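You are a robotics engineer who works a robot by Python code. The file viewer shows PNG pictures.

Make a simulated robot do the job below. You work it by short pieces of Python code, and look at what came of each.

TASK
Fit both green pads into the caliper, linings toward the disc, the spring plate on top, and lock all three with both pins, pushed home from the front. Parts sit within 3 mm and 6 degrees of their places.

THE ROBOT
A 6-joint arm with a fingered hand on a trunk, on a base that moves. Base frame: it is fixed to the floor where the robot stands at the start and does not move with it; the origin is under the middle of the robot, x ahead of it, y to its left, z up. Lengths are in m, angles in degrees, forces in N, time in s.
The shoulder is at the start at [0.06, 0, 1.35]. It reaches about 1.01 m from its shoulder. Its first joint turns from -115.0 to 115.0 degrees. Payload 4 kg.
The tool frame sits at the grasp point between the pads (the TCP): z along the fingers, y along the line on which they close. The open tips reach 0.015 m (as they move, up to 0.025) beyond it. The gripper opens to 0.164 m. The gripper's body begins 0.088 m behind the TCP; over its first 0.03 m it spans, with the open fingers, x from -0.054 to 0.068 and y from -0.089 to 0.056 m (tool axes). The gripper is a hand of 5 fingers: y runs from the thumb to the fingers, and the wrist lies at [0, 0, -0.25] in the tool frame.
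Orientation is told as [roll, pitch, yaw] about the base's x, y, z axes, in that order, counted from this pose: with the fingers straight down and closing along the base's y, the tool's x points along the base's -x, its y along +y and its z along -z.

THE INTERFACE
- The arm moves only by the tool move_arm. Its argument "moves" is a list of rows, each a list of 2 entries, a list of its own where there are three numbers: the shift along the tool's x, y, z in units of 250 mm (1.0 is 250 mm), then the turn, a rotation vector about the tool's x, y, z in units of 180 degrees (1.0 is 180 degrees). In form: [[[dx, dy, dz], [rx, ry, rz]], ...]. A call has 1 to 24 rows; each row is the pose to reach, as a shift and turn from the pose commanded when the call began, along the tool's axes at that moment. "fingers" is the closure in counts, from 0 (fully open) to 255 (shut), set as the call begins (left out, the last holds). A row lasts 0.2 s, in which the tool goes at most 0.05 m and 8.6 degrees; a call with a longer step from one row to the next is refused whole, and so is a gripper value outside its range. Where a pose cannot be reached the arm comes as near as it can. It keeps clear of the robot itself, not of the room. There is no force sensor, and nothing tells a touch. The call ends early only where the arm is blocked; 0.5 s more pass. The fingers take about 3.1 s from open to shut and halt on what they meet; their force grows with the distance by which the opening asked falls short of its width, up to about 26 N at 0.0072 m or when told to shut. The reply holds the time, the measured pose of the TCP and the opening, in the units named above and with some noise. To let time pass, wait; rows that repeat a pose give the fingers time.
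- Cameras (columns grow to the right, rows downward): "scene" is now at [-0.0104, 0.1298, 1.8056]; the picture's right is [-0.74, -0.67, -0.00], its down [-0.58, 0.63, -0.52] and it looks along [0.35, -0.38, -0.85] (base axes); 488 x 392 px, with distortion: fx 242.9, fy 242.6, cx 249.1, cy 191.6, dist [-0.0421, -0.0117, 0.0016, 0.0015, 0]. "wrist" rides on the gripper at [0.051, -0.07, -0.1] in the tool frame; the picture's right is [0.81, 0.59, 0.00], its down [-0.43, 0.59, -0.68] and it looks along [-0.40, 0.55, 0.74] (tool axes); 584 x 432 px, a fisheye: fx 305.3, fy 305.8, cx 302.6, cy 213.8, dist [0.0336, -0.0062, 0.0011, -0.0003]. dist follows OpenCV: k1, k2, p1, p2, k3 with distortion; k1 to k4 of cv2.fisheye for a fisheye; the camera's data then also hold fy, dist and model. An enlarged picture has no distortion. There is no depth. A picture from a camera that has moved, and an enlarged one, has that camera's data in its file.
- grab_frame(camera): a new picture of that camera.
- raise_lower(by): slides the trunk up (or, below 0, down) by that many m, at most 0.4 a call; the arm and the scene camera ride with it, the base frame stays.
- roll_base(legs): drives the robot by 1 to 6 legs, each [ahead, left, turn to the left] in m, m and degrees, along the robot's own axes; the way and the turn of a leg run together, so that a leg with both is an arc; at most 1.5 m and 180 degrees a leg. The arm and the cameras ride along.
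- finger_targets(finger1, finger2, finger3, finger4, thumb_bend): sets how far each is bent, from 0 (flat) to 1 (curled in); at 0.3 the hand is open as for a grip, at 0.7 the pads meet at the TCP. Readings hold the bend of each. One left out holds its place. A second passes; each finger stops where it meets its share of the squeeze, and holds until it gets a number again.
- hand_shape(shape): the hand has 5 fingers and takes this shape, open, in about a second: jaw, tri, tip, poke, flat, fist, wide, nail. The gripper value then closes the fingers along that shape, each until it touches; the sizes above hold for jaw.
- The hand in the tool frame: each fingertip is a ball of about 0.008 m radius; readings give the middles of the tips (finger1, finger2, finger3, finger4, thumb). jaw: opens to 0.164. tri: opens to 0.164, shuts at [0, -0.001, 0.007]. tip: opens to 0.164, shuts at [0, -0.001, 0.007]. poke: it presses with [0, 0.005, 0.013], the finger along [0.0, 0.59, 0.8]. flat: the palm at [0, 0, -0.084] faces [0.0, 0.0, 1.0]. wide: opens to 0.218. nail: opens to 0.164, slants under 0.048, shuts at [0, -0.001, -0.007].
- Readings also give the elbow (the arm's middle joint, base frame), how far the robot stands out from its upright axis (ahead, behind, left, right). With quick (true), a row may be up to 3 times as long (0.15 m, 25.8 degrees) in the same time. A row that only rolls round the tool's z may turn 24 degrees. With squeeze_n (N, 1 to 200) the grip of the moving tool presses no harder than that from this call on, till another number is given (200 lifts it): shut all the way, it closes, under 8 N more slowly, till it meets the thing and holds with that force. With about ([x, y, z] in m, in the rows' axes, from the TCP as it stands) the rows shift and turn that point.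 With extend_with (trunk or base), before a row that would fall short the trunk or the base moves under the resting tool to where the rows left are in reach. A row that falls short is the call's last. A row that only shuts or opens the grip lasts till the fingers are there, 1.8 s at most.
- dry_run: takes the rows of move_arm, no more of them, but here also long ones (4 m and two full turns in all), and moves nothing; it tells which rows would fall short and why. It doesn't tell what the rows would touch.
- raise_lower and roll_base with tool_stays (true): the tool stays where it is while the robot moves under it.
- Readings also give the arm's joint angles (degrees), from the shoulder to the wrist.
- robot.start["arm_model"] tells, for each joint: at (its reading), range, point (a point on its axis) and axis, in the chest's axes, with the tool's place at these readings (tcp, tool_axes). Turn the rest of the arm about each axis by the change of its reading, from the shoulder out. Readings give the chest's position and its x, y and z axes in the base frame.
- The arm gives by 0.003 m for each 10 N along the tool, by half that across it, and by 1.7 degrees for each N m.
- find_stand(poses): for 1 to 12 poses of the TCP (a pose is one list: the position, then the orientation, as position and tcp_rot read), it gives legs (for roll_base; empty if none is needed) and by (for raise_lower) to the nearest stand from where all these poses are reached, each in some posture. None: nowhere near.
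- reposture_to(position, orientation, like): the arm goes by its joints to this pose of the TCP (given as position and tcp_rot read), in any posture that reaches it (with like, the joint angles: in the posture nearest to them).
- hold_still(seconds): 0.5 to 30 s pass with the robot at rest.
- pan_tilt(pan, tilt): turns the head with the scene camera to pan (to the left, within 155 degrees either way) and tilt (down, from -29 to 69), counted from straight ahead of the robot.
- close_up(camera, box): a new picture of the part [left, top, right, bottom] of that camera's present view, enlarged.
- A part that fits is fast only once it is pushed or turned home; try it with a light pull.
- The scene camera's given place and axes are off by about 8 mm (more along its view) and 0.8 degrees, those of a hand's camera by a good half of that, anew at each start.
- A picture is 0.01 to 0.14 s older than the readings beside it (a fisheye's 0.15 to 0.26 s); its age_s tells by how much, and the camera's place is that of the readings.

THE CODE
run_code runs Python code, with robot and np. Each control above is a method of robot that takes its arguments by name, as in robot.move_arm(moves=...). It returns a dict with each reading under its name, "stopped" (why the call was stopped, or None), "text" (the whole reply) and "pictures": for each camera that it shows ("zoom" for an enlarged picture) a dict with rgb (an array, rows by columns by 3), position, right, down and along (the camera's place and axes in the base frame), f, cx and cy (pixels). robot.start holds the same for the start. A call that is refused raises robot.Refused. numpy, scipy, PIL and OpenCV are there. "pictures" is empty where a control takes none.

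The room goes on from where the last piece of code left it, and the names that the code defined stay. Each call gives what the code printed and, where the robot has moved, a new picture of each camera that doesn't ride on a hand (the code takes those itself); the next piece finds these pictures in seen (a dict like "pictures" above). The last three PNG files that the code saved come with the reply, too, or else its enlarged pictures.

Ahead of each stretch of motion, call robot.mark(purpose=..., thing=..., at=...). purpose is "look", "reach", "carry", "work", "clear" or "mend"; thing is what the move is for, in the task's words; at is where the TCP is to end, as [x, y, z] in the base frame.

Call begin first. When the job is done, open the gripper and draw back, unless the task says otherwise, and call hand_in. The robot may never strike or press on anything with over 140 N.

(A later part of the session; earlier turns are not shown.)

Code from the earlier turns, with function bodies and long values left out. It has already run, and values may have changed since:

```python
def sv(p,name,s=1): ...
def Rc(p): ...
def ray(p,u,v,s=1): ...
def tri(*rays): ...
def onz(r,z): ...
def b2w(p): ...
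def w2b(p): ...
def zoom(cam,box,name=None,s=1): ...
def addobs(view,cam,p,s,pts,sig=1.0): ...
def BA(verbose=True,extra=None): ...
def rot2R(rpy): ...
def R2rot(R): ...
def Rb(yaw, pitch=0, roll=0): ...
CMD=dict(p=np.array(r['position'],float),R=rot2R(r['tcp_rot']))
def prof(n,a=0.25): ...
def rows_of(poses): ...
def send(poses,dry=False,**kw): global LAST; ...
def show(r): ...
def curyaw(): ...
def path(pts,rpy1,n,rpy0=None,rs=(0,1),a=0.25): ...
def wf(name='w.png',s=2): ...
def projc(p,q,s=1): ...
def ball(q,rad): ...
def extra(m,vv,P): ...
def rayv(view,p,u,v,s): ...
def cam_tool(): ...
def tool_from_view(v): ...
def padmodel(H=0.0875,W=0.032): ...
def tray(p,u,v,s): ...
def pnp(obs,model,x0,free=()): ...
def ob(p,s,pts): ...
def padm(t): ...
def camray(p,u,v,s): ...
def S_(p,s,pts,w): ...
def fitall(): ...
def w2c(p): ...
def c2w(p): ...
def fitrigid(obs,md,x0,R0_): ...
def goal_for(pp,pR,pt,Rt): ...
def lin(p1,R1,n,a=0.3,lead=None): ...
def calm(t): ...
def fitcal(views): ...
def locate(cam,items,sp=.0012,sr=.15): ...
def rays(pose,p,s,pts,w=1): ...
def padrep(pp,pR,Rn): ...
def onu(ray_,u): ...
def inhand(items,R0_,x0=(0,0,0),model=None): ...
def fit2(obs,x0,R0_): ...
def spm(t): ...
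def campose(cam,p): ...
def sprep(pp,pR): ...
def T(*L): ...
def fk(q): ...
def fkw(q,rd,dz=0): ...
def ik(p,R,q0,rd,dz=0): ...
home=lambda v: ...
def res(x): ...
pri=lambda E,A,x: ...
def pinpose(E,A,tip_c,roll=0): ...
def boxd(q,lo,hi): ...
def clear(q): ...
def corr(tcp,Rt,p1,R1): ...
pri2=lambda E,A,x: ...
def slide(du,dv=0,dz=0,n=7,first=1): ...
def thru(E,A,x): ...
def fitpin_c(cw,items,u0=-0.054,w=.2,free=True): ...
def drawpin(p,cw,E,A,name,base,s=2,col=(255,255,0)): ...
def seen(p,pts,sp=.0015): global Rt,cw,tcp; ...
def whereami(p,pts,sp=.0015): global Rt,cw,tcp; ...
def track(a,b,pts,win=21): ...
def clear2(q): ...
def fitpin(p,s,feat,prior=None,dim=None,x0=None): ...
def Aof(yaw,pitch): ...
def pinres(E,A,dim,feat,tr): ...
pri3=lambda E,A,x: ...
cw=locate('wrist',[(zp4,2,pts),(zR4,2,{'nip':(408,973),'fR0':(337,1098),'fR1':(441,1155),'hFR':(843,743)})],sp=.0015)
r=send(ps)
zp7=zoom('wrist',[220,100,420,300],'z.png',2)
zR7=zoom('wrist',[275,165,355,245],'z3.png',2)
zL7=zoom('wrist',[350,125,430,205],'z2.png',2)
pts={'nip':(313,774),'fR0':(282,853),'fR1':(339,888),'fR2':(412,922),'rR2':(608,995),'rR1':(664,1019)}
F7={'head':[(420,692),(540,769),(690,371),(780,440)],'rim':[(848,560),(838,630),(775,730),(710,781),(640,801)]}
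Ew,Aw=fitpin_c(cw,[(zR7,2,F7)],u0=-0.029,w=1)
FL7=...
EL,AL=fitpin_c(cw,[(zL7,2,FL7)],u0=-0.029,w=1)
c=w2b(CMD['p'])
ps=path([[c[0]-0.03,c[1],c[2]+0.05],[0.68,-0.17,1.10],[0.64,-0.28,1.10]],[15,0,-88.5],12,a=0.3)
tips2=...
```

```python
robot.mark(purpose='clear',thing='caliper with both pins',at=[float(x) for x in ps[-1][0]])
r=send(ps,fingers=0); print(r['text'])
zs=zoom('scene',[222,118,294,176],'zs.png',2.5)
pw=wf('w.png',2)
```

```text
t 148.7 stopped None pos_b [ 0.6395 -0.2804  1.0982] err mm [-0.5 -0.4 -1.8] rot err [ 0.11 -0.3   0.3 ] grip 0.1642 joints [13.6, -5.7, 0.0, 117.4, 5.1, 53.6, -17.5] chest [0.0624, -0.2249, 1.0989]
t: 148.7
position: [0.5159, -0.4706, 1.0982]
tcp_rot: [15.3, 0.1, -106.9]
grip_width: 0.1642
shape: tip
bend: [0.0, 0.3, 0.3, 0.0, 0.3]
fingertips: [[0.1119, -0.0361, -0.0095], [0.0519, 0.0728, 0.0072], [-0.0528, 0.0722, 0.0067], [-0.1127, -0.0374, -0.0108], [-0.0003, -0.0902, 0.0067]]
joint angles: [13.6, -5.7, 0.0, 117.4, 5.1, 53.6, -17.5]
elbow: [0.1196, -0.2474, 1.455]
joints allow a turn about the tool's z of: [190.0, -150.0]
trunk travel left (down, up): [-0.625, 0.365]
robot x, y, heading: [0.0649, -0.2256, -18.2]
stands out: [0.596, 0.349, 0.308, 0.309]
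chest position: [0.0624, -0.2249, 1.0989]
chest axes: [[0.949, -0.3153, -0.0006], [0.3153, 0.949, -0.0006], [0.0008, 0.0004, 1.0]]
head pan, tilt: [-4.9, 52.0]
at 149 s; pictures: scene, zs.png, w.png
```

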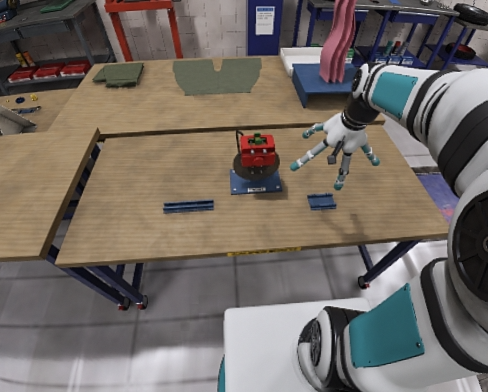

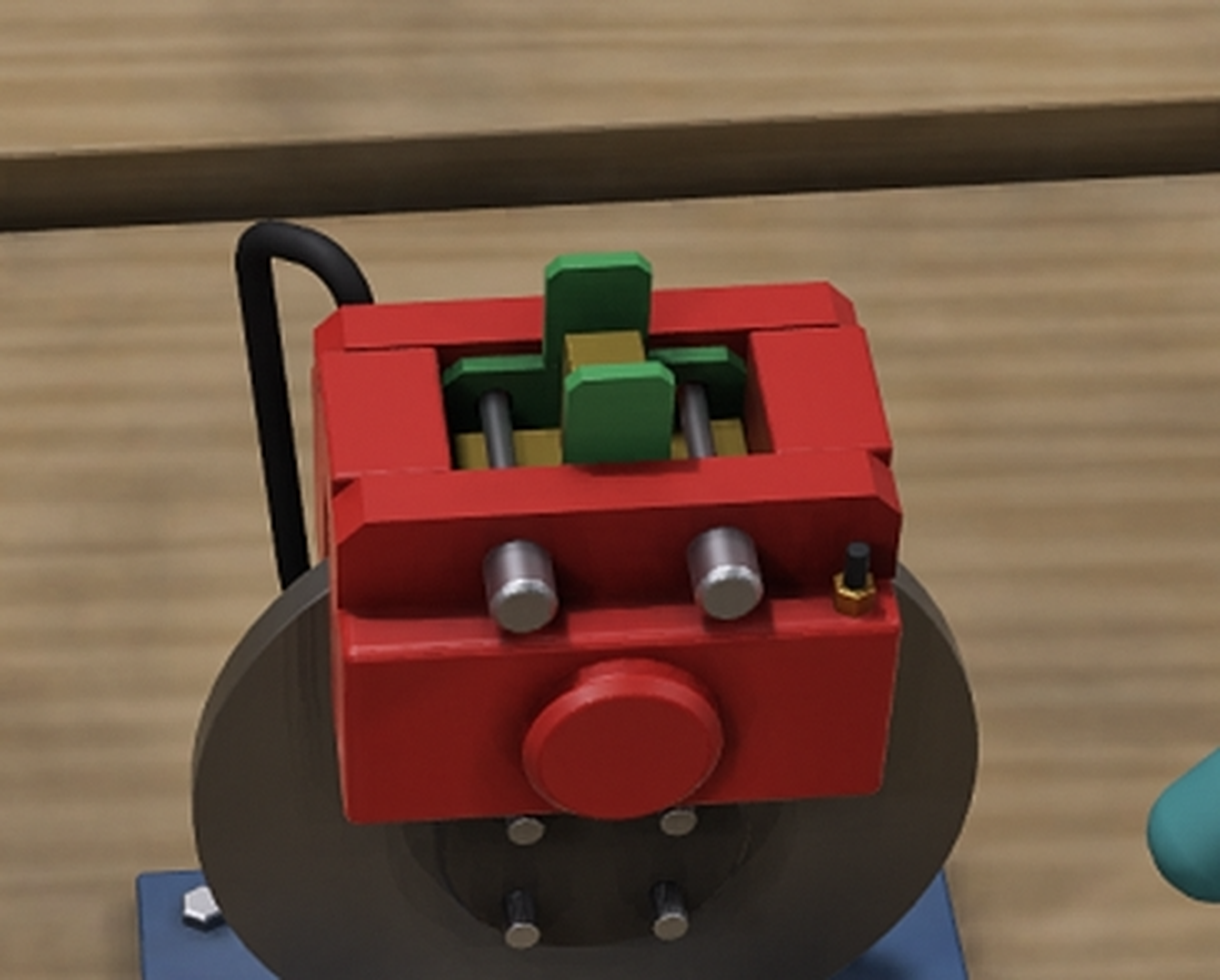

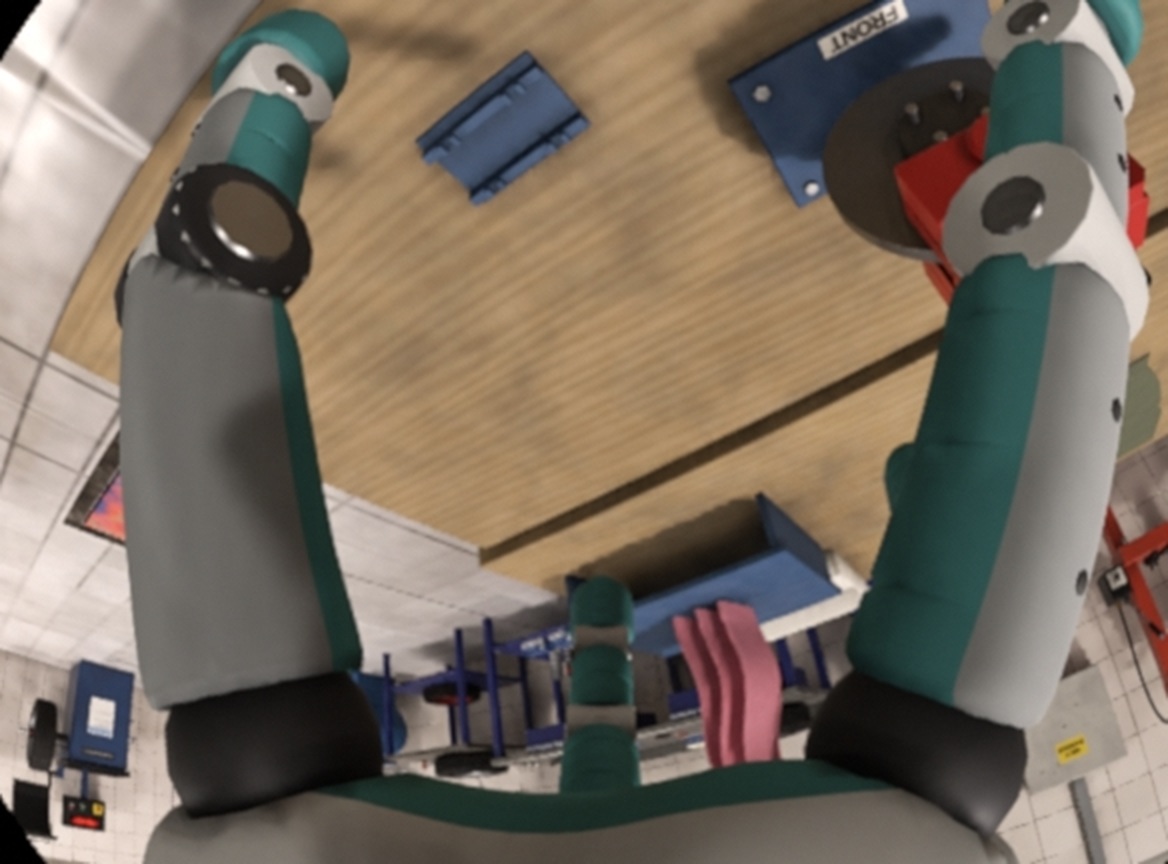

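Request:
hand_in()

```text
Handed in.
```

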